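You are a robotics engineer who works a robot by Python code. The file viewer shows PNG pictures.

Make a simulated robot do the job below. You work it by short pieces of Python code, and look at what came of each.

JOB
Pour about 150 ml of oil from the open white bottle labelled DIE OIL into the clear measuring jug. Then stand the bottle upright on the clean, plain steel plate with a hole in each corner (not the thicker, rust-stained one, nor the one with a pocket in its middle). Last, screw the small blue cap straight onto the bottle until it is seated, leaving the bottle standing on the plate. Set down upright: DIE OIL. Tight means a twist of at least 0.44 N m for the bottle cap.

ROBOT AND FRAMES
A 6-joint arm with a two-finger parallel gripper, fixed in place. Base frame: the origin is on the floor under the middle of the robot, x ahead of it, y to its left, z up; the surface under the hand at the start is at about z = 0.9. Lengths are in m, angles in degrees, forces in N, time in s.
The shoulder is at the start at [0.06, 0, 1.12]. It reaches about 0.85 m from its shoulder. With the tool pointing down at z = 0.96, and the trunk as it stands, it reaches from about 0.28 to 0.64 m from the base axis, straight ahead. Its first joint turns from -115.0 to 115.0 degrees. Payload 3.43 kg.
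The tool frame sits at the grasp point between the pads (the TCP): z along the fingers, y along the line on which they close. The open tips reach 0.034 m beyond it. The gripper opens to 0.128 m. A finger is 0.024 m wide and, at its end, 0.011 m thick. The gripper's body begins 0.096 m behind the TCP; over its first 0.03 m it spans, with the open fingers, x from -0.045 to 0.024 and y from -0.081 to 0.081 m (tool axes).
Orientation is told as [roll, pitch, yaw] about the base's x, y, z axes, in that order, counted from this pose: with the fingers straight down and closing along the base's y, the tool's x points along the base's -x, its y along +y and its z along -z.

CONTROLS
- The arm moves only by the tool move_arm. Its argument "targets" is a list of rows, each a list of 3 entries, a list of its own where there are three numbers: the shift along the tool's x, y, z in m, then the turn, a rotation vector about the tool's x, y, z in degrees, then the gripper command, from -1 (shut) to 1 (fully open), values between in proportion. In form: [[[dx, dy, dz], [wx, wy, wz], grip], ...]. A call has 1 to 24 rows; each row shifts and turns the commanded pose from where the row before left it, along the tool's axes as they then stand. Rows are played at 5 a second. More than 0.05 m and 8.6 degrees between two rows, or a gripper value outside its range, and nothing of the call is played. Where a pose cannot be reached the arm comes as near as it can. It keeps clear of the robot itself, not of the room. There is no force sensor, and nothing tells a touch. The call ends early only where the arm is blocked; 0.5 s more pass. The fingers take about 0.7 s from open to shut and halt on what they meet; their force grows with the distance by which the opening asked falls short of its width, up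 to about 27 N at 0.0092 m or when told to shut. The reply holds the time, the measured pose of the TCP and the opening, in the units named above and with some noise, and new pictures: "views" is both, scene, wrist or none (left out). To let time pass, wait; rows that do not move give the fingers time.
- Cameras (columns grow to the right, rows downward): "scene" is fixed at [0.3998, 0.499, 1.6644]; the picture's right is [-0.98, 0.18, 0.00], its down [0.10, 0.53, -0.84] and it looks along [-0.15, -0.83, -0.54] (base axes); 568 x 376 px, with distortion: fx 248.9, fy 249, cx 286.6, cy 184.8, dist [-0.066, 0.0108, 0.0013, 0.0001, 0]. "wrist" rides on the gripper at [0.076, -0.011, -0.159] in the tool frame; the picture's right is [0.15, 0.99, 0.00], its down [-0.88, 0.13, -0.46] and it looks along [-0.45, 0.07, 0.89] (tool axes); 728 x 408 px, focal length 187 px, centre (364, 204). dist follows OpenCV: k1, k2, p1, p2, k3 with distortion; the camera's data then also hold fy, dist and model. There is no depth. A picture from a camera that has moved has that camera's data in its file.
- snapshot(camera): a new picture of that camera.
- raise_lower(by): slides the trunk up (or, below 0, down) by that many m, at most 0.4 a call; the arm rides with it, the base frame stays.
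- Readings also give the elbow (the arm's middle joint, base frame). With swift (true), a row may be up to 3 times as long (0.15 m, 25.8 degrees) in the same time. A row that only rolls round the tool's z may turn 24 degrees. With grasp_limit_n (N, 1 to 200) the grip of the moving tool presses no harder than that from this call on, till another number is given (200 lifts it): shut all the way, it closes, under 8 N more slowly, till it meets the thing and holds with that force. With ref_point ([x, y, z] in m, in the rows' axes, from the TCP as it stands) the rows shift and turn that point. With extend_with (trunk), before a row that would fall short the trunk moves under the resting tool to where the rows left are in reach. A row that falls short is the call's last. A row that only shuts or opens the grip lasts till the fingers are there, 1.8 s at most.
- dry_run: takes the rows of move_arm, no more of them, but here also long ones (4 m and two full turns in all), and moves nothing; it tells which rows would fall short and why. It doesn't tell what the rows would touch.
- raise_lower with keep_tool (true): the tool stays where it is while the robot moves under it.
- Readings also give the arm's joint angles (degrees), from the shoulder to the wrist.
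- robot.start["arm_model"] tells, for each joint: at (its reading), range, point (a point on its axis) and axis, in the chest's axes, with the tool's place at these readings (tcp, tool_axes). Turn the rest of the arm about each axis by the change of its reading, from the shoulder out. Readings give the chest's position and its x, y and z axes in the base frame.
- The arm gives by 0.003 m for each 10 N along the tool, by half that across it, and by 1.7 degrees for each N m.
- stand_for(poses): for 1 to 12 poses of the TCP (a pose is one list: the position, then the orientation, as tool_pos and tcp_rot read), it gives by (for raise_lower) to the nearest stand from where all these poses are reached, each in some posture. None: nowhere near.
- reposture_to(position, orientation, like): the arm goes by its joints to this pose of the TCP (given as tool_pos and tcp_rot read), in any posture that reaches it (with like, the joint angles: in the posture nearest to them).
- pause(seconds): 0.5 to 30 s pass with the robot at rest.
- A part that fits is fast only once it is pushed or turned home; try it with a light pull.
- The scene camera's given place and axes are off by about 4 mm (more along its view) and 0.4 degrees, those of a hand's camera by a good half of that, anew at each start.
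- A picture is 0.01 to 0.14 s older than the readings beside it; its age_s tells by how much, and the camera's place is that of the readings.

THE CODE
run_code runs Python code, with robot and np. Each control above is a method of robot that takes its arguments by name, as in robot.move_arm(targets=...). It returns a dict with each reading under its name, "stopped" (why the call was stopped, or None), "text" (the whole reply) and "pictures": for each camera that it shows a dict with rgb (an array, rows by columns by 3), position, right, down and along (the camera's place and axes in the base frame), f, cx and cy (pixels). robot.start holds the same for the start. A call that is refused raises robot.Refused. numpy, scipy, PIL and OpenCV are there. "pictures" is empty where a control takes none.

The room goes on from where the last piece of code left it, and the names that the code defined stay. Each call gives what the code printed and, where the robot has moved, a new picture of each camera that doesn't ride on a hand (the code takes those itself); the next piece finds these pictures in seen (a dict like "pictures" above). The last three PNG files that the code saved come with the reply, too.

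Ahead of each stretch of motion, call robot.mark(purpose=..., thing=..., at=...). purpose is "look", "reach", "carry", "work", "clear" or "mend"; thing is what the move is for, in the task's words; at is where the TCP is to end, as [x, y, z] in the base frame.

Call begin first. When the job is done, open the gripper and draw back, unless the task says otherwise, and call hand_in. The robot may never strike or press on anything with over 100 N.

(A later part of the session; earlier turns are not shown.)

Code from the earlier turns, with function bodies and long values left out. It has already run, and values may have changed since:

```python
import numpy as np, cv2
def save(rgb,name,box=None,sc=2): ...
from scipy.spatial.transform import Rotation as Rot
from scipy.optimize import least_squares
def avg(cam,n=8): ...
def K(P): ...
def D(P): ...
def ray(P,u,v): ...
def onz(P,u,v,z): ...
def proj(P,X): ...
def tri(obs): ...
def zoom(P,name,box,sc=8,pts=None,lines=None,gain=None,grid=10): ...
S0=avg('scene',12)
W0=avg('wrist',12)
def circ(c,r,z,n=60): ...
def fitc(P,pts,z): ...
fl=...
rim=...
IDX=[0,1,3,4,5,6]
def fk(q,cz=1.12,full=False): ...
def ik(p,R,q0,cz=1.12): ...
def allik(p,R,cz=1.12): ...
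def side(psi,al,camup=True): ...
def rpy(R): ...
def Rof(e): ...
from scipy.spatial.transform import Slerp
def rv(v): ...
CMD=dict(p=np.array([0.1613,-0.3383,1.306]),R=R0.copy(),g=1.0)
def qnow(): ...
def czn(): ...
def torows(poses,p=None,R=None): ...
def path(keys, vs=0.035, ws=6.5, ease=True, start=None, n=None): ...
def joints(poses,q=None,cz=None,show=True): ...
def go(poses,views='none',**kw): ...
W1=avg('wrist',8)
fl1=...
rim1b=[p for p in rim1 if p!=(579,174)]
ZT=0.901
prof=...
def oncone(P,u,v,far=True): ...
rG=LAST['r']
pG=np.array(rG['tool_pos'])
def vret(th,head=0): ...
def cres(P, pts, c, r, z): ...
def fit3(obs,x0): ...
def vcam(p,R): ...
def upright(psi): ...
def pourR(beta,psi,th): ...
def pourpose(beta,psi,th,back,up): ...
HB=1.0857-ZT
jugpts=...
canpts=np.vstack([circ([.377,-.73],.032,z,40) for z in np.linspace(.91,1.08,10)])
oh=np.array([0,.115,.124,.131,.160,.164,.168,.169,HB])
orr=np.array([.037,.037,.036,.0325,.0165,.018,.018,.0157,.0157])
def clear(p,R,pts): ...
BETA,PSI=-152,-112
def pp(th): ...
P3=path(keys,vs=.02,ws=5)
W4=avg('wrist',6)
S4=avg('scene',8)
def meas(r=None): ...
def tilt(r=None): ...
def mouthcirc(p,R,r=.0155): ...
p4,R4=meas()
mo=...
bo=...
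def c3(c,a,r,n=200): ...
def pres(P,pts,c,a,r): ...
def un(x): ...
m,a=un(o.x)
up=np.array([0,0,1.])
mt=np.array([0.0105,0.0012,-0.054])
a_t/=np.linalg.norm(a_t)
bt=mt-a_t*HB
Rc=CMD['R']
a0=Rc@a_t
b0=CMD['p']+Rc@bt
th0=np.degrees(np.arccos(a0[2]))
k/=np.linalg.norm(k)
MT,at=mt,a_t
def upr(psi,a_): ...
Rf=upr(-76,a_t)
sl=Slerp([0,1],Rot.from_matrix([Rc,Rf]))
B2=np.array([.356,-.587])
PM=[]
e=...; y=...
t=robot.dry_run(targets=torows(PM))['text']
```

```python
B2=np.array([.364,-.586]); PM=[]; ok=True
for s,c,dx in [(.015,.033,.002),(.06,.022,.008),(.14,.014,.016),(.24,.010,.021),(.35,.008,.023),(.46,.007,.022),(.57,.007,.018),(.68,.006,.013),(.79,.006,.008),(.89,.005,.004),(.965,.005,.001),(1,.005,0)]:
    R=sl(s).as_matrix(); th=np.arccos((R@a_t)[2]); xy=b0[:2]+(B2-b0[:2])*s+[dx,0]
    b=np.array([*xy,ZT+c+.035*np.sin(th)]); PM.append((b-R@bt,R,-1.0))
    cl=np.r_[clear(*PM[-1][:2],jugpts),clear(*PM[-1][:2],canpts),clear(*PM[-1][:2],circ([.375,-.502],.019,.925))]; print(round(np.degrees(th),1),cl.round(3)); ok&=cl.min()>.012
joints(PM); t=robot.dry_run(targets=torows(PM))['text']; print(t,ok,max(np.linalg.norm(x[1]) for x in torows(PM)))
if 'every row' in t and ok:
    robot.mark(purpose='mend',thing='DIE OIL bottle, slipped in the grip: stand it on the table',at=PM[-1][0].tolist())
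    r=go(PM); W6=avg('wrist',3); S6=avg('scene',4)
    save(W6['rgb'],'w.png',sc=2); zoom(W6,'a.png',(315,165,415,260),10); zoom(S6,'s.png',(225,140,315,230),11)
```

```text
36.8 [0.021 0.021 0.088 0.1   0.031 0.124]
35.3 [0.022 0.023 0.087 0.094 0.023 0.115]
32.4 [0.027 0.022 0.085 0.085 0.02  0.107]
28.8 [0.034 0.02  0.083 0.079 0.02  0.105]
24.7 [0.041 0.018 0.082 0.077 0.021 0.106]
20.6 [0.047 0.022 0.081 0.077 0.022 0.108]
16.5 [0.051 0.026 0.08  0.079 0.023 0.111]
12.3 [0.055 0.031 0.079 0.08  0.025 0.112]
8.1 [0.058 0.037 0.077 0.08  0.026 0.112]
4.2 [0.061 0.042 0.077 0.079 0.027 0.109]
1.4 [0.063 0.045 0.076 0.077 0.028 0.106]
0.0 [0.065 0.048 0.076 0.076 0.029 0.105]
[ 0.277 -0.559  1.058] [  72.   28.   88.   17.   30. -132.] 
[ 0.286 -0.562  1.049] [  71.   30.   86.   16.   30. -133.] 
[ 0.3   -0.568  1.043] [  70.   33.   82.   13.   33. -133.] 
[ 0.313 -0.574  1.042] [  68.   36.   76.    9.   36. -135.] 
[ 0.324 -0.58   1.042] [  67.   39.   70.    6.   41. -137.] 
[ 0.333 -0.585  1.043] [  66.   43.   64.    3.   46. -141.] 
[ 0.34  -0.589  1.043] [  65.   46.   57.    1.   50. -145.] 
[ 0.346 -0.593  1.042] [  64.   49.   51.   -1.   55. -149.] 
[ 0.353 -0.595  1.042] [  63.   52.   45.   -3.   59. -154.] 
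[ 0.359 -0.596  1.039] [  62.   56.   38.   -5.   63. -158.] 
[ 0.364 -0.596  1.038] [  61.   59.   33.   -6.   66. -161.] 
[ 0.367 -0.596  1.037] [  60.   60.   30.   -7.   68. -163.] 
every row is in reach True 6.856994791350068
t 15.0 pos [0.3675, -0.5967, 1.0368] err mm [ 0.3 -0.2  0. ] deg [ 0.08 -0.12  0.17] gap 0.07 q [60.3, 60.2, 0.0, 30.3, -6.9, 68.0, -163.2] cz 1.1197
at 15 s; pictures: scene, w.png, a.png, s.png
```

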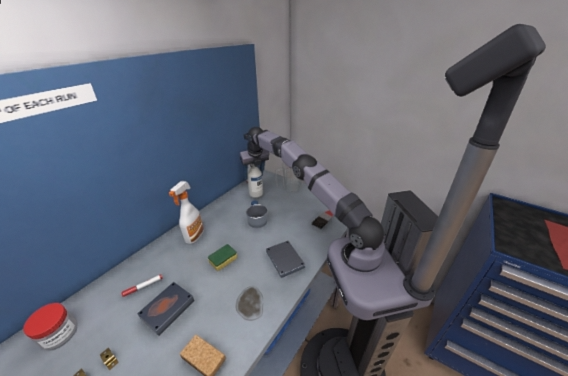

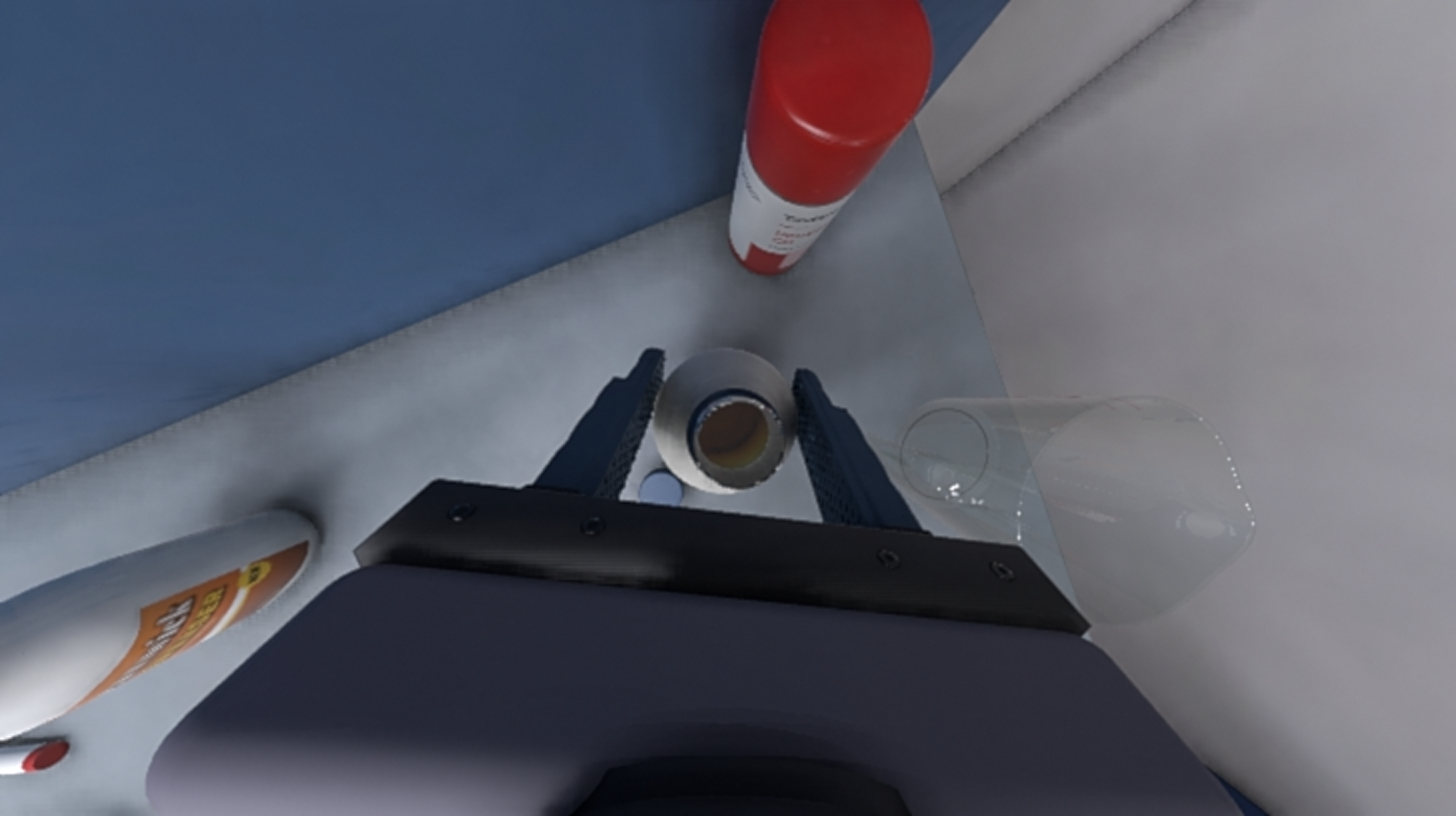

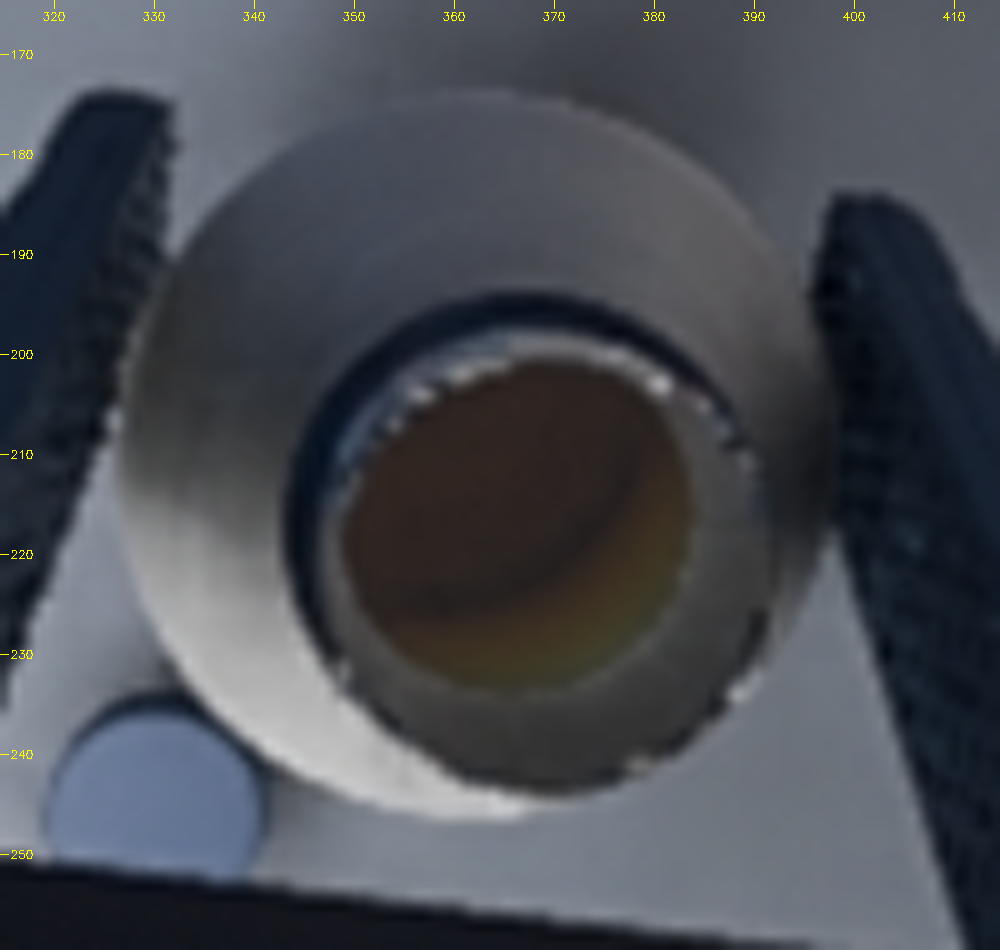

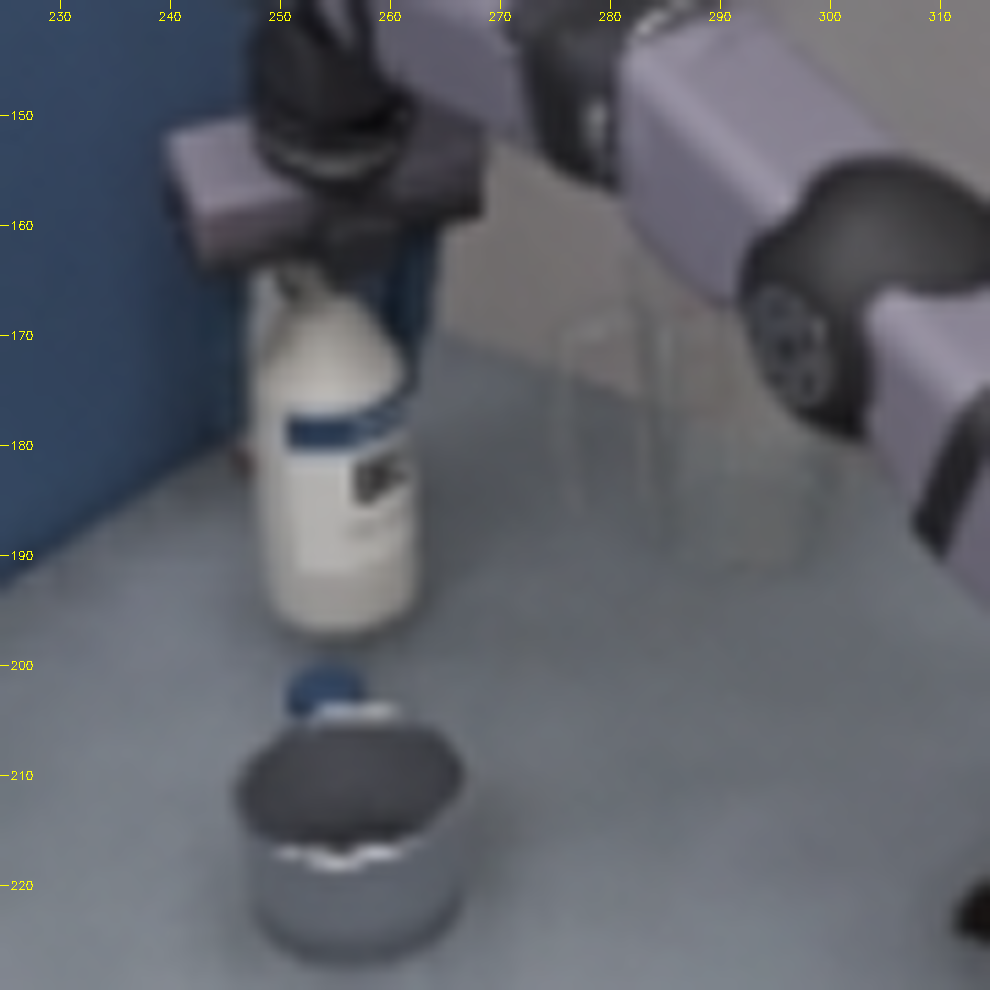

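```python
p6,R6=meas(); b6=p6+R6@bt; print(b6,proj(S6,circ(b6,.034,b6[2]))[:,1].max()-1.3,'seen 197.2')
print('cap',onz(W6,330.3,245.7,.92),onz(W6,330.3,245.7,.925),tri([(W6,330.3,245.7),(W4,382,238.5)]))
p=CMD['p'].copy()
r=go([(p+[0,0,-.005],Rf,-1),(p+[0,0,-.009],Rf,-1)])
```

```text
[ 0.3645591  -0.58607346  0.90603616] 197.73568268182976 seen 197.2
cap [ 0.38143689 -0.50629675  0.92      ] [ 0.38146519 -0.50796744  0.925     ] (array([ 0.3818498 , -0.49938269,  0.90498245]), [array([-0.7,  0.9]), array([-0.1, -1. ])])
t 15.7 pos [0.3682, -0.5958, 1.0316] err mm [1.  0.7 3.8] deg [-0.36 -0.04  0.09] gap 0.07 q [60.2, 59.7, 0.0, 32.7, -7.2, 66.0, -162.7] cz 1.1196
at 16 s; pictures: scene
```

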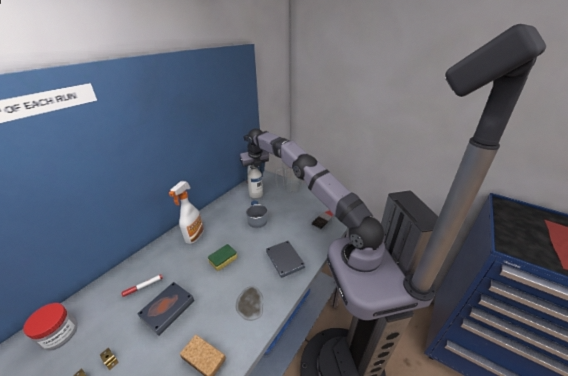

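```python
p7,R7=meas(); B=p7+R7@bt; B[2]=ZT; print(B)
Rg2=side(-92,25); G2=B+[0.001,0,.071]
pc=CMD['p']+[.0007,.0005,.003]
keys=[(B+[0,0,.118],side(-90,58),.58),(B+[0,0,.092],side(-94,42),.58),(G2,Rg2,.58)]
P5=[(pc,Rf,.58),(pc,Rf,.58)]+path(keys,vs=.02,ws=6,start=(pc,Rf,.58))
joints(P5)
def gclear(p,R,pts,half=.05):
    T=(pts-p)@R
    def box(lo,hi): return np.linalg.norm(np.maximum(np.maximum(np.array(lo)-T,T-np.array(hi)),0),axis=1).min()
    return min(box([-.012,half,-.1],[.012,half+.018,.034]),box([-.012,-half-.018,-.1],[.012,-half,.034]),box([-.025,-.083,-.17],[.026,.083,-.096]),box([-.052,-.025,-.17],[.026,.025,-.096]),box([-.04,-.04,-.29],[.04,.04,-.15]),box([.03,-.04,-.2],[.105,.02,-.14]))
cuppts=circ([.375,-.379],.043,.966); cappts=circ([.378,-.504],.019,.925)
botpts=np.vstack([circ(B,np.interp(h,oh,orr),ZT+h) for h in np.linspace(0,HB,30)])
for p,R,g in P5: print([round(gclear(p,R,x),3) for x in (jugpts,canpts,cuppts,cappts,botpts)])
```

```text
[ 0.36509151 -0.5861587   0.901     ]
[ 0.368 -0.596  1.031] [  60.   60.   32.   -7.   67. -163.] 
[ 0.368 -0.596  1.031] [  60.   60.   32.   -7.   67. -163.] 
[ 0.367 -0.593  1.03 ] [  60.   56.   40.   -9.   62. -158.] 
[ 0.366 -0.589  1.026] [  58.   52.   50.  -15.   54. -149.] 
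[ 0.365 -0.586  1.021] [  57.   49.   57.  -21.   49. -138.] 
[ 0.365 -0.586  1.014] [  55.   47.   64.  -30.   43. -127.] 
[ 0.365 -0.586  1.005] [  53.   46.   71.  -44.   37. -112.] 
[ 0.365 -0.586  0.995] [ 52.  46.  76. -60.  34. -94.] 
[ 0.365 -0.586  0.987] [ 51.  47.  81. -78.  34. -75.] 
[ 0.366 -0.586  0.979] [ 50.  48.  85. -95.  36. -58.] 
[ 0.366 -0.586  0.974] [  49.   49.   88. -105.   39.  -47.] 
[ 0.366 -0.586  0.972] [  49.   50.   88. -109.   41.  -43.] 
[np.float64(0.036), np.float64(0.079), np.float64(0.158), np.float64(0.099), np.float64(0.013)]
[np.float64(0.036), np.float64(0.079), np.float64(0.158), np.float64(0.099), np.float64(0.013)]
[np.float64(0.035), np.float64(0.084), np.float64(0.153), np.float64(0.099), np.float64(0.013)]
[np.float64(0.035), np.float64(0.092), np.float64(0.142), np.float64(0.098), np.float64(0.013)]
[np.float64(0.033), np.float64(0.092), np.float64(0.131), np.float64(0.098), np.float64(0.013)]
[np.float64(0.031), np.float64(0.088), np.float64(0.117), np.float64(0.098), np.float64(0.013)]
[np.float64(0.031), np.float64(0.084), np.float64(0.098), np.float64(0.095), np.float64(0.013)]
[np.float64(0.03), np.float64(0.082), np.float64(0.081), np.float64(0.09), np.float64(0.013)]
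[np.float64(0.03), np.float64(0.081), np.float64(0.064), np.float64(0.079), np.float64(0.013)]
[np.float64(0.031), np.float64(0.081), np.float64(0.045), np.float64(0.06), np.float64(0.013)]
[np.float64(0.031), np.float64(0.081), np.float64(0.03), np.float64(0.047), np.float64(0.012)]
[np.float64(0.032), np.float64(0.081), np.float64(0.023), np.float64(0.041), np.float64(0.012)]
at 16 s; pictures: none, as the robot has not moved
```

```python
P5=[(pc,Rf,.58),(pc,Rf,.58)]+path(keys,vs=.02,ws=4.8,start=(pc,Rf,.58))
robot.mark(purpose='mend',thing='DIE OIL bottle: grip anew from the side',at=G2.tolist())
r=go(P5)
W7=avg('wrist',6)
zoom(W7,'a.png',(250,0,500,280),4,lines=[proj(W7,circ(B,r_,ZT+h)) for h,r_ in prof[:-1]+[(HB,.0155)]],grid=20)
```

```text
t 19.1 pos [0.3677, -0.5859, 0.9705] err mm [ 1.6  0.3 -1.5] deg [-0.01 -0.21  0.35] gap 0.1015 q [48.7, 50.4, 0.0, 88.7, -110.1, 41.2, -42.5] cz 1.1195
at 19 s; pictures: scene, a.png
```

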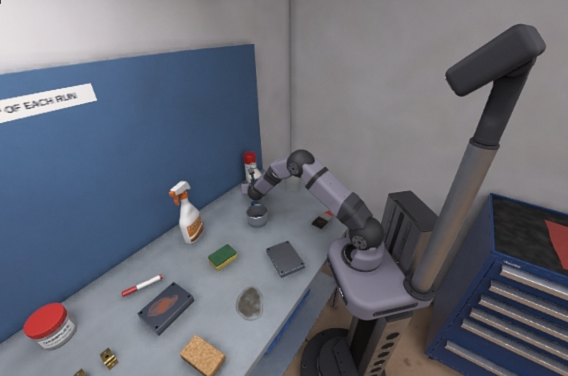

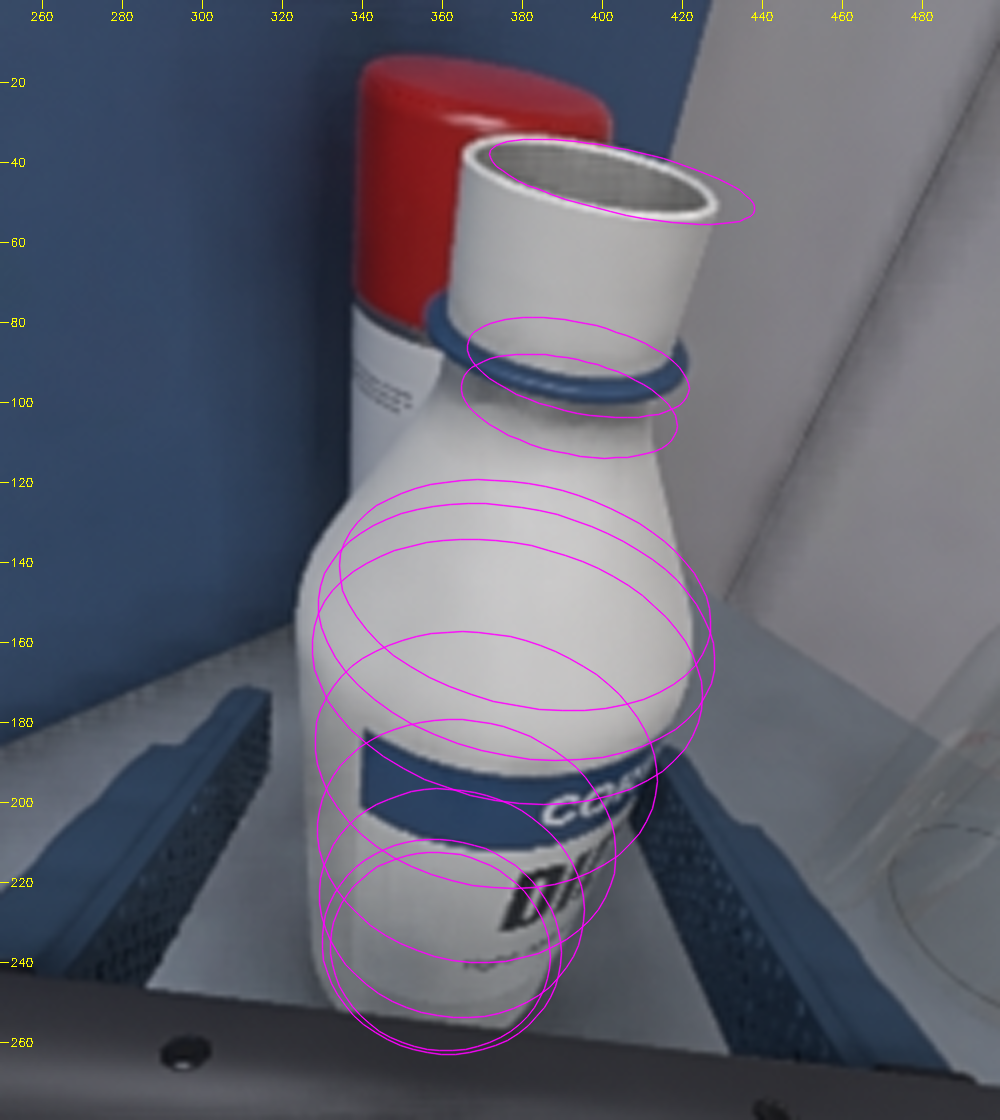

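```python
r=go([(CMD['p'],Rg2,-1.0),(CMD['p'],Rg2,-1.0)])
W8=avg('wrist',4); rG=r; pG,RG=meas()
p=CMD['p'].copy()
r=go([(p+[0,0,.004],Rg2,-1),(p+[0,0,.010],Rg2,-1),(p+[0,0,.015],Rg2,-1)])
W9=avg('wrist',4)
zoom(W8,'a.png',(345,20,445,120),9); zoom(W9,'b.png',(345,20,445,120),9)
```

```text
t 19.8 pos [0.3681, -0.5839, 0.9715] err mm [ 2.   2.3 -0.5] deg [-0.11 -0.25  0.24] gap 0.071 q [48.7, 50.3, 0.0, 88.7, -110.0, 41.2, -42.5] cz 1.1195
t 20.8 pos [0.3652, -0.5857, 0.9846] err mm [-0.9  0.5 -2.4] deg [-0.01 -0.21  0.25] gap 0.071 q [48.8, 48.3, 0.0, 89.3, -108.5, 40.6, -44.6] cz 1.1193
at 21 s; pictures: scene, a.png, b.png
```

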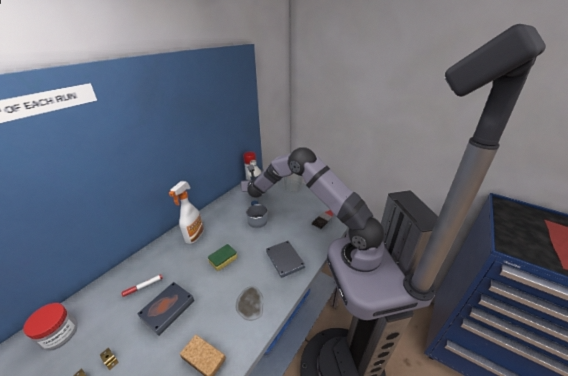

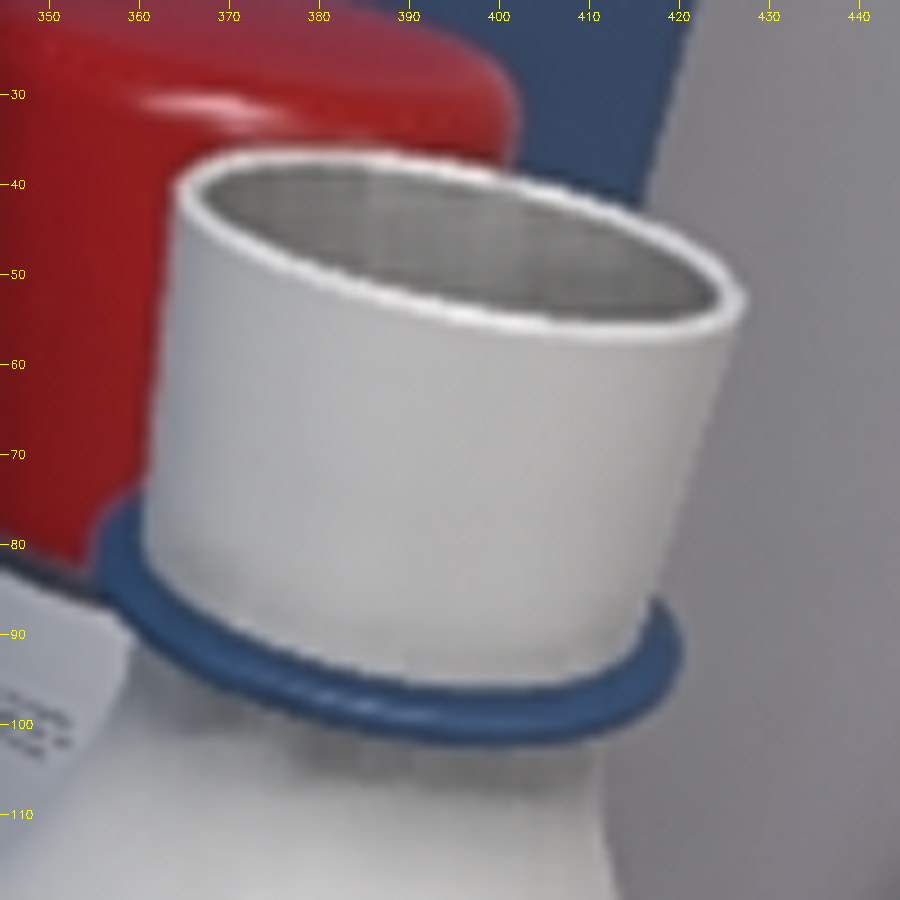

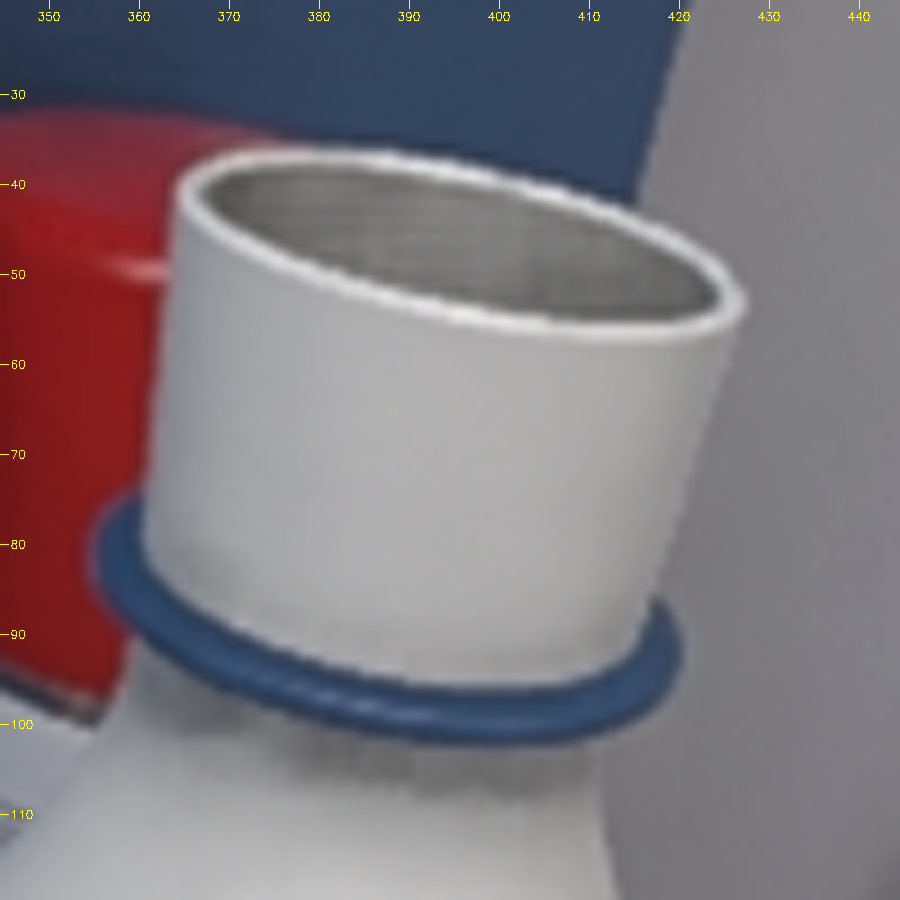

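```python
mouth8=[(364,40),(367,37.5),(373,36),(382,35.8),(392,37),(402,39.3),(412,43),(421,47.3),(426,51),(427.5,54),(424,56.6),(414,57.4),(402,56.3),(390,53.8),(379,50.3),(370,46)]
m8=fitc(W8,mouth8,1.0857); print(m8)
at=RG.T@np.array([0,0,1.]); MT=RG.T@(np.array([m8[0][0],m8[0][1],1.0857])-pG); bt=MT-at*HB; print(MT,at,bt)
def slip(P,ref=W9):
    # shift in px of the blue neck ring against the neck and shoulder
    def g(im):
        x=im.astype(np.float32); return (x[...,2]-x[...,0])/(x.sum(2)+30)
    T=g(ref['rgb'])[86:110,368:410]; I=g(P['rgb'])[56:160,338:440]
    M=cv2.matchTemplate(I,T,cv2.TM_CCOEFF_NORMED); _,mx,_,(x,y)=cv2.minMaxLoc(M); return x-30,y-30,round(mx,2)
print(slip(W8))
keys=[(CMD['p']+[-.008,.014,.026],upright(-96),-1),(*pourpose(BETA,-106,8,.155,.093),-1),(*pp(20),-1)]
Pa=path(keys,vs=.016,ws=4)
Pb=path([(*pp(t),-1) for t in (35,45)],vs=.016,ws=4,start=Pa[-1]); Pc=path([(*pp(t),-1) for t in (55,63)],vs=.016,ws=4,start=Pb[-1])
qq=joints(Pa+Pb+Pc,show=False); ok=True
for (p,R,g),q in zip(Pa+Pb+Pc,qq):
    cl=np.r_[clear(p,R,jugpts),clear(p,R,canpts),clear(p,R,cappts),clear(p,R,cuppts)]; ok&=cl.min()>.011
    print(p.round(3),q.round(0),cl.round(3))
if ok:
    robot.mark(purpose='carry',thing='DIE OIL bottle to the measuring jug',at=Pc[-1][0].tolist())
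    for Px in (Pa,Pb,Pc):
        r=go(Px); W10=avg('wrist',3); s=slip(W10); print('tilt',round(tilt(),1),'slip',s)
        if abs(s[0])>1 or abs(s[1])>1 or s[2]<.6: break
    save(W10['rgb'],'w.png',sc=2)
```

```text
(array([ 0.3674, -0.5908,  0.016 ]), np.float64(0.0012))
[ 1.06499061e-01 -1.52510397e-05 -4.18053797e-02] [ 0.90704401 -0.004409   -0.42101273] [-0.06103197  0.00079909  0.03595567]
(0, 0, 1.0)
[ 0.365 -0.583  0.995] [  48.   47.   89. -105.   41.  -47.] [0.064 0.042 0.071 0.078 0.031 0.065 0.132 0.044]
[ 0.361 -0.577  1.008] [  48.   45.   90. -102.   43.  -49.] [0.061 0.037 0.078 0.083 0.029 0.08  0.125 0.053]
[ 0.356 -0.568  1.016] [ 47.  43.  91. -98.  44. -50.] [0.057 0.034 0.088 0.091 0.027 0.09  0.116 0.058]
[ 0.348 -0.553  1.021] [ 46.  41.  94. -95.  45. -50.] [0.055 0.032 0.103 0.102 0.027 0.09  0.101 0.059]
[ 0.339 -0.538  1.025] [ 45.  38.  96. -91.  46. -49.] [0.055 0.039 0.12  0.114 0.031 0.088 0.086 0.06 ]
[ 0.332 -0.527  1.028] [ 45.  36.  98. -88.  47. -49.] [0.056 0.048 0.132 0.122 0.035 0.088 0.076 0.065]
[ 0.326 -0.526  1.03 ] [ 45.  35.  97. -84.  46. -51.] [0.053 0.05  0.134 0.122 0.04  0.091 0.074 0.07 ]
[ 0.321 -0.527  1.033] [ 46.  34.  97. -80.  45. -53.] [0.049 0.05  0.135 0.121 0.044 0.094 0.073 0.077]
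[ 0.317 -0.529  1.034] [ 48.  33.  96. -75.  43. -55.] [0.044 0.048 0.134 0.118 0.048 0.097 0.074 0.083]
[ 0.315 -0.532  1.036] [ 49.  33.  94. -71.  42. -58.] [0.04  0.045 0.131 0.114 0.05  0.1   0.077 0.087]
[ 0.314 -0.535  1.036] [ 49.  33.  94. -70.  42. -59.] [0.038 0.043 0.13  0.112 0.052 0.102 0.078 0.089]
[ 0.311 -0.536  1.038] [ 50.  32.  94. -68.  40. -60.] [0.036 0.042 0.13  0.111 0.055 0.104 0.079 0.094]
[ 0.307 -0.538  1.041] [ 52.  31.  94. -63.  37. -64.] [0.032 0.039 0.129 0.109 0.06  0.108 0.081 0.102]
[ 0.303 -0.541  1.045] [ 54.  29.  94. -58.  34. -68.] [0.029 0.036 0.129 0.108 0.065 0.113 0.084 0.111]
[ 0.299 -0.543  1.048] [ 56.  28.  94. -51.  31. -73.] [0.026 0.034 0.129 0.107 0.07  0.117 0.087 0.119]
[ 0.295 -0.545  1.051] [ 59.  27.  94. -43.  29. -80.] [0.024 0.032 0.129 0.106 0.075 0.12  0.09  0.127]
[ 0.291 -0.547  1.055] [ 61.  27.  93. -35.  28. -88.] [0.022 0.03  0.129 0.105 0.079 0.124 0.094 0.135]
[ 0.288 -0.548  1.057] [ 62.  26.  93. -27.  27. -94.] [0.021 0.029 0.129 0.105 0.081 0.126 0.097 0.14 ]
[ 0.287 -0.549  1.058] [ 63.  26.  93. -24.  27. -97.] [0.02  0.029 0.129 0.105 0.082 0.127 0.098 0.143]
[ 0.284 -0.55   1.058] [  64.   26.   92.  -19.   26. -101.] [0.018 0.027 0.129 0.105 0.083 0.128 0.1   0.146]
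[ 0.28  -0.553  1.06 ] [  67.   26.   92.   -8.   26. -110.] [0.015 0.025 0.129 0.104 0.085 0.13  0.104 0.152]
[ 0.278 -0.554  1.062] [  69.   26.   91.    2.   27. -119.] [0.013 0.025 0.129 0.104 0.085 0.131 0.106 0.157]
[ 0.278 -0.554  1.065] [  71.   26.   90.   10.   29. -125.] [0.013 0.027 0.129 0.105 0.086 0.13  0.107 0.155]
[ 0.278 -0.554  1.068] [  72.   26.   89.   16.   30. -130.] [0.013 0.029 0.129 0.104 0.088 0.13  0.109 0.153]
[ 0.278 -0.554  1.07 ] [  73.   26.   89.   19.   31. -132.] [0.013 0.03  0.129 0.104 0.09  0.13  0.11  0.153]
t 23.3 pos [0.3154, -0.5348, 1.0356] err mm [ 1.8 -0.  -0.3] deg [ 0.02  0.14 -0.03] gap 0.071 q [49.0, 33.5, 0.0, 93.5, -69.9, 42.1, -58.4] cz 1.1193
tilt 19.9 slip (0, 0, 1.0)
t 25.1 pos [0.2869, -0.5493, 1.0591] err mm [-0.1 -0.4  0.9] deg [-0.1  -0.1  -0.11] gap 0.071 q [63.2, 26.0, 0.0, 92.9, -24.2, 26.3, -96.3] cz 1.1193
tilt 45.0 slip (0, 0, 0.98)
t 26.6 pos [0.278, -0.5541, 1.0702] err mm [ 0.4 -0.2  0.5] deg [-0.21  0.05  0.07] gap 0.071 q [72.5, 26.1, 0.0, 89.4, 18.6, 30.8, -131.5] cz 1.1193
tilt 62.9 slip (-1, 0, 0.98)
at 27 s; pictures: scene, w.png
```

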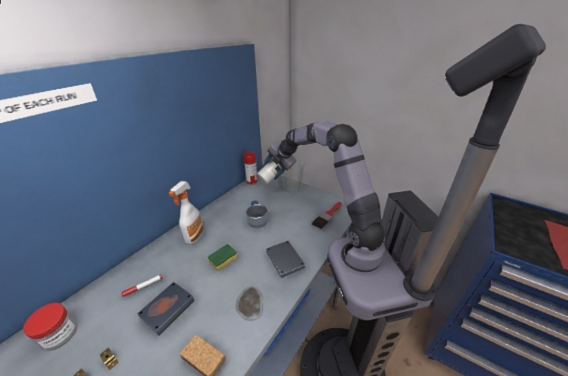

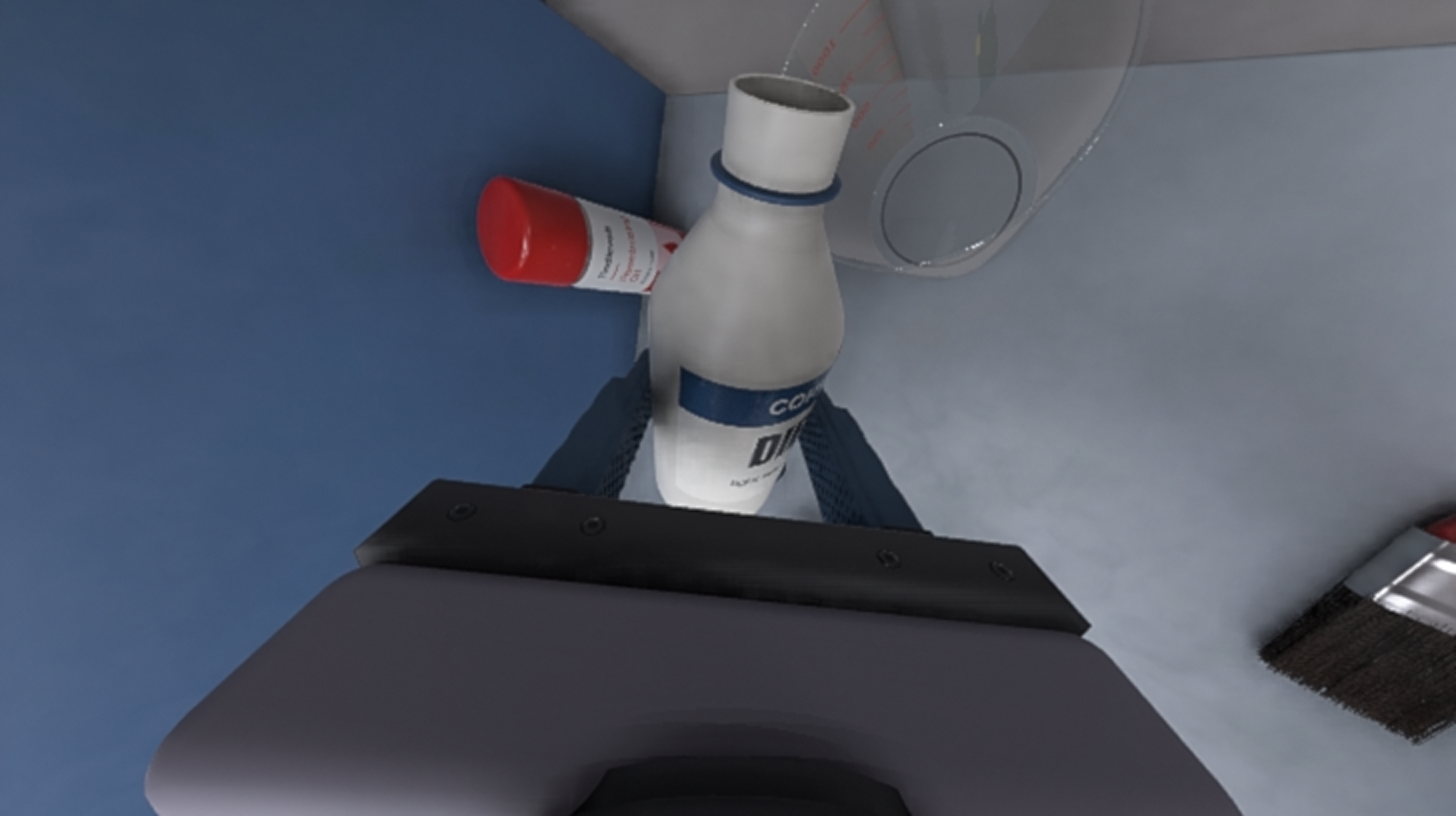

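```python
zoom(W4,'a.png',(395,0,530,150),8,gain=1)
def redmap(P,box,name,sc):
    x=P['rgb'].astype(float); d=np.clip((x[...,0]-x[...,1]+12)*8,0,255).astype(np.uint8); Q=dict(rgb=np.dstack([d]*3)); zoom(Q,name,box,sc)
redmap(W4,(410,0,470,90),'b.png',12)
zoom(W10,'c.png',(395,0,530,150),8,gain=1)
```

```text
at 27 s; pictures: a.png, b.png, c.png
```

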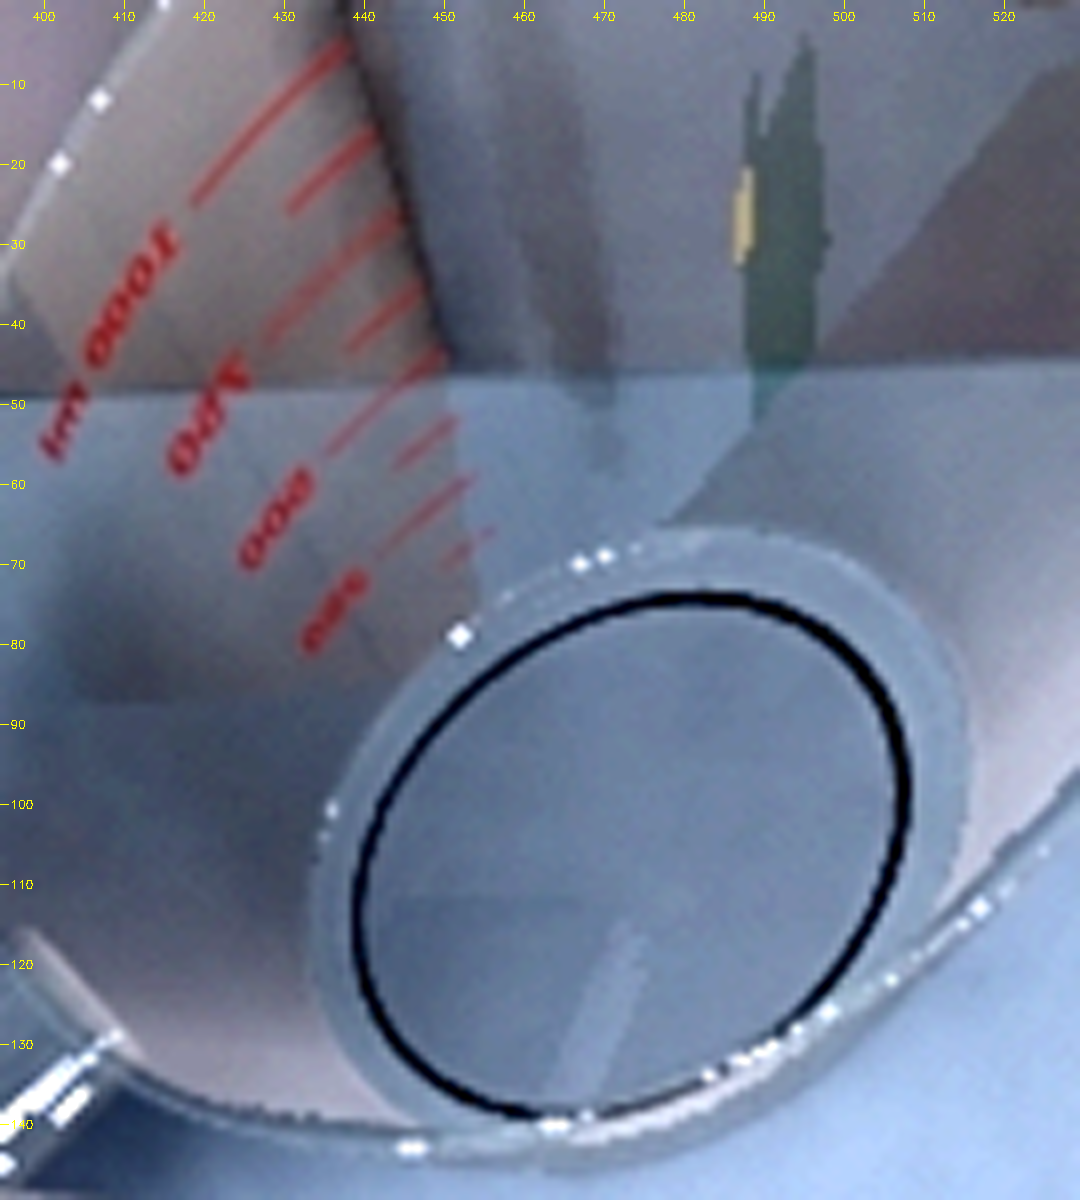

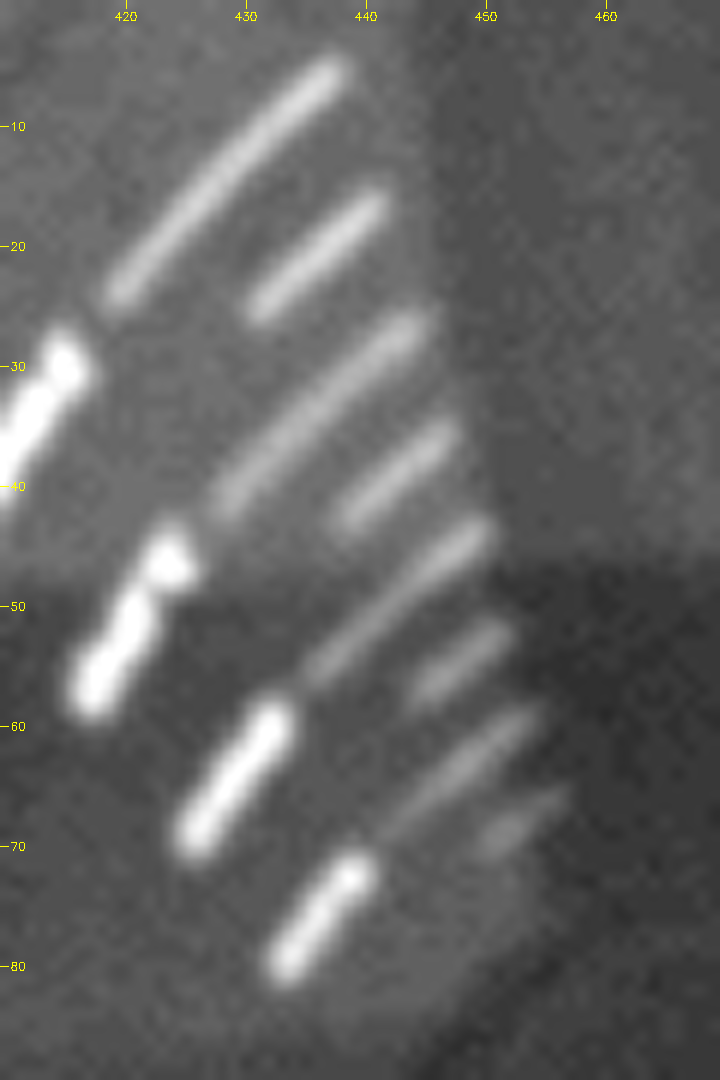

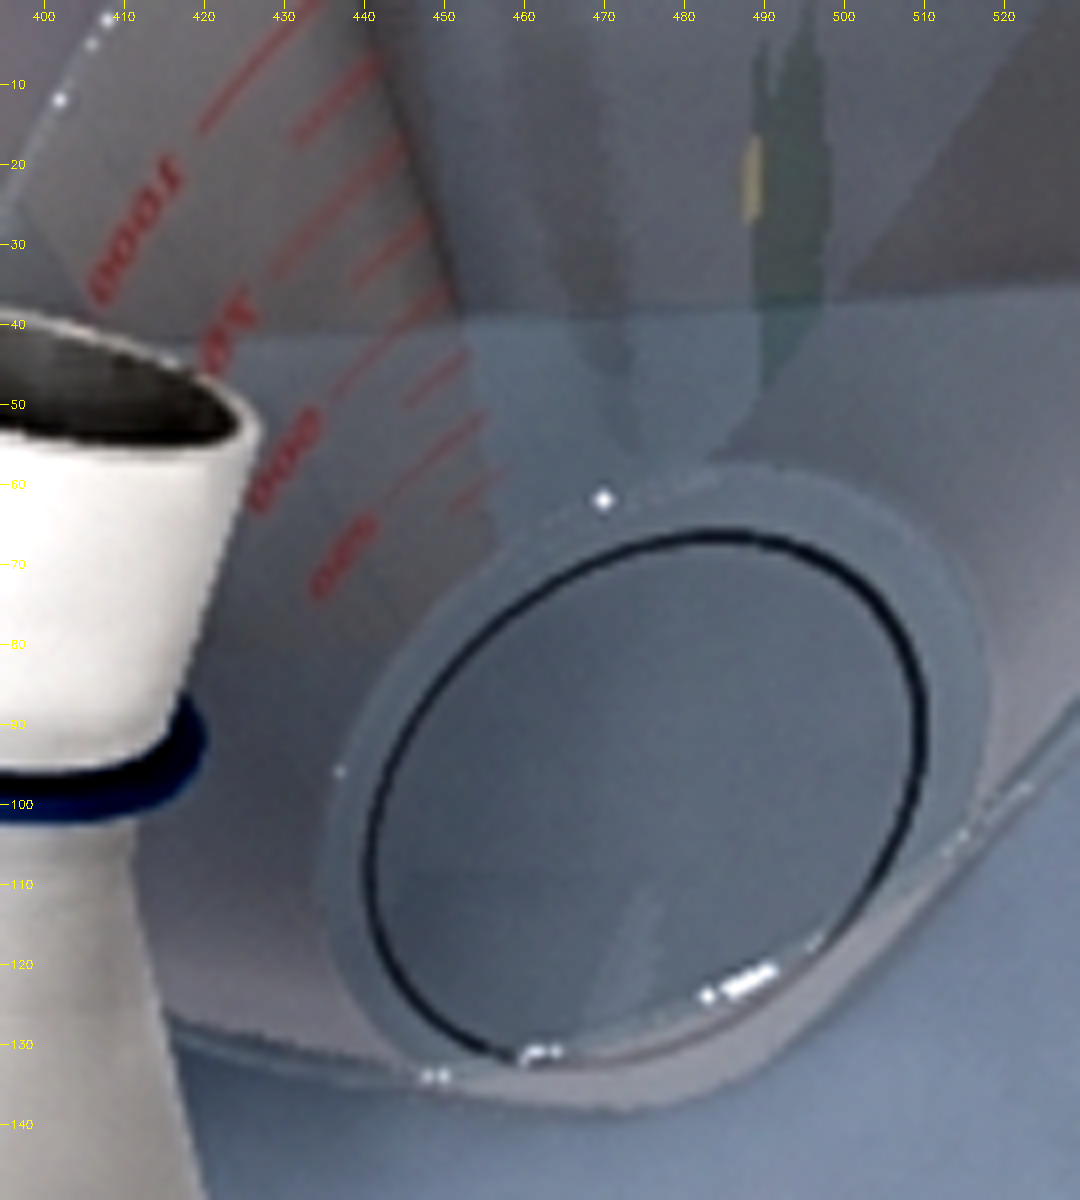

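```python
t4=[(438,4.5),(441.5,15.5),(445,25.5),(447.5,35),(450.3,43.3),(452,51.7),(454,59),(456.3,65.8)]
t1=[(523.5,163.7),(517.5,169.7),(512.5,175.5),(506.5,181),(501.5,186.2),(496,191.3),(491.5,196.6)]
ring4=[(439,115),(440.7,103),(446,92),(455,83),(467,76.7),(481,74),(494,76.5),(503,84),(507.4,97),(506,110),(500,122.5),(455,138),(446,133),(441,125)]
flo4=[(433,116),(436,101),(444,87),(452,79),(467,70),(486,65.3),(500,68),(511,78),(516,94),(513,110),(436,128),(443,138)]
rim4=[(415,0),(407,12),(402,20),(392,41),(384.5,80),(387,100),(446,143),(464,140),(483,134),(498,126),(517,113),(543,86),(549,78)]
print('ring',fit3([(W0,fl),(W1,fl1),(W4,ring4)],[.16,-.615,.905,.04]))
print('rim',fit3([(W0,rim),(W1,rim1b),(W4,rim4)],[.16,-.615,1.05,.057]))
for z in (.903,.906,.909): print(z,'ring',fitc(W4,ring4,z),'floor',fitc(W4,flo4,z))
for a_,b_ in zip(t4,t1):
    X,e=tri([(W4,*a_),(W1,*b_)]); print(X.round(4),np.linalg.norm(X[:2]-[.1615,-.62]).round(4),e)
```

```text
ring (array([ 0.1619, -0.6184,  0.9034,  0.0404]), np.float64(1.67))
rim (array([ 0.1607, -0.6185,  1.046 ,  0.0586]), np.float64(1.31))
0.903 ring (array([ 0.1616, -0.6182,  0.0408]), np.float64(0.0014)) floor (array([ 0.1611, -0.6189,  0.0485]), np.float64(0.0007))
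0.906 ring (array([ 0.1618, -0.6174,  0.0404]), np.float64(0.0013)) floor (array([ 0.1612, -0.6181,  0.0481]), np.float64(0.0007))
0.909 ring (array([ 0.1619, -0.6166,  0.04  ]), np.float64(0.0013)) floor (array([ 0.1614, -0.6173,  0.0476]), np.float64(0.0007))
[ 0.1519 -0.6766  1.0232] 0.0574 [array([-0.7, -0.3]), array([0.2, 0.3])]
[ 0.1519 -0.6763  1.0096] 0.0572 [array([-0.6, -0.3]), array([0.2, 0.3])]
[ 0.1518 -0.6748  0.9968] 0.0557 [array([-0.5, -0.2]), array([0.2, 0.3])]
[ 0.1523 -0.6746  0.9822] 0.0554 [array([-0.6, -0.3]), array([0.2, 0.3])]
[ 0.1524 -0.6735  0.9685] 0.0543 [array([-0.7, -0.3]), array([0.2, 0.4])]
[ 0.1535 -0.6725  0.954 ] 0.0531 [array([-0.8, -0.3]), array([0.3, 0.4])]
[ 0.1538 -0.6706  0.9398] 0.0512 [array([-0.5, -0.2]), array([0.2, 0.3])]
at 27 s; pictures: none, as the robot has not moved
```

```python
JC=np.array([.1612,-.6185]); ZF=.904
rj=lambda z:.0475+.0704*(z-ZF)
vol=lambda z:np.pi*(z-ZF)/3*(rj(ZF)**2+rj(ZF)*rj(z)+rj(z)**2)*1e6
def amber(P):
    x=cv2.GaussianBlur(P['rgb'].astype(np.float32),(0,0),.8); return ((x[...,1]-x[...,2])/(x.sum(2)+20)>.045)&(x[...,0]>=x[...,1]*.98)
def amb(P):
    m=amber(P); return int(m[15:150,360:560].sum()),int(m[30:62,360:432].sum())
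print(amb(W10),amb(W4))
base=amb(W10)[0]; TT=63.; LOG=[]
robot.mark(purpose='work',thing='pour oil into the measuring jug',at=pp(82)[0].tolist())
while TT<76:
    TT+=2; r=go([(*pp(TT),-1)]); P=robot.snapshot(camera='wrist')['pictures']['wrist']; LOG.append((r['time_s'],tilt(),P))
    s=slip(P); A=amb(P); print(TT,round(tilt(),2),s,A)
    if A[0]>base+25 or A[1]>8 or abs(s[0])>2 or abs(s[1])>2: break
zoom(P,'a.png',(350,0,560,150),6,gain=1)
```

```text
(0, 0) (0, 0)
t 27.2 pos [0.2776, -0.5532, 1.0707] err mm [-0.5  0.4 -0.4] deg [ 0.01 -0.12 -0.08] gap 0.071 q [73.5, 26.4, 0.0, 88.8, 22.6, 32.0, -134.4] cz 1.1193
65.0 65.11 (-1, 0, 0.98) (0, 0)
t 27.7 pos [0.2782, -0.5535, 1.071] err mm [-0.3 -0.1 -1.6] deg [ 0.02 -0.07 -0.04] gap 0.071 q [74.3, 26.7, 0.0, 88.3, 25.7, 33.4, -136.4] cz 1.1193
67.0 67.07 (-1, 0, 0.98) (0, 0)
t 28.3 pos [0.2799, -0.554, 1.0733] err mm [ 1.1 -0.7 -0.7] deg [-0.04  0.05 -0.02] gap 0.071 q [75.0, 26.9, 0.0, 88.0, 28.5, 34.4, -138.2] cz 1.1193
69.0 68.94 (-1, 0, 0.98) (0, 0)
t 28.9 pos [0.2794, -0.5528, 1.0727] err mm [ 0.2  0.3 -2.7] deg [-0.11 -0.12 -0.12] gap 0.071 q [75.8, 27.2, 0.0, 87.6, 31.7, 35.7, -140.2] cz 1.1193
71.0 71.05 (-1, 0, 0.98) (0, 0)
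t 29.5 pos [0.2794, -0.5522, 1.0748] err mm [-0.2  0.6 -2. ] deg [-0.11 -0.08  0.06] gap 0.071 q [76.5, 27.5, 0.0, 87.0, 34.2, 37.2, -141.6] cz 1.1193
73.0 73.02 (-1, 0, 0.98) (0, 0)
t 30.4 pos [0.279, -0.552, 1.0774] err mm [-1.   0.7 -0.8] deg [-0.1  -0.17 -0.08] gap 0.071 q [77.5, 27.9, 0.0, 86.6, 36.9, 38.7, -143.1] cz 1.1193
75.0 75.1 (-1, 0, 0.98) (0, 0)
t 31.1 pos [0.2807, -0.5526, 1.0796] err mm [ 0.5 -0.1 -0.3] deg [-0.02 -0.06 -0.13] gap 0.071 q [78.1, 28.1, 0.0, 86.1, 39.1, 39.9, -144.2] cz 1.1193
77.0 77.04 (-1, 0, 0.98) (0, 0)
at 31 s; pictures: scene, a.png
```

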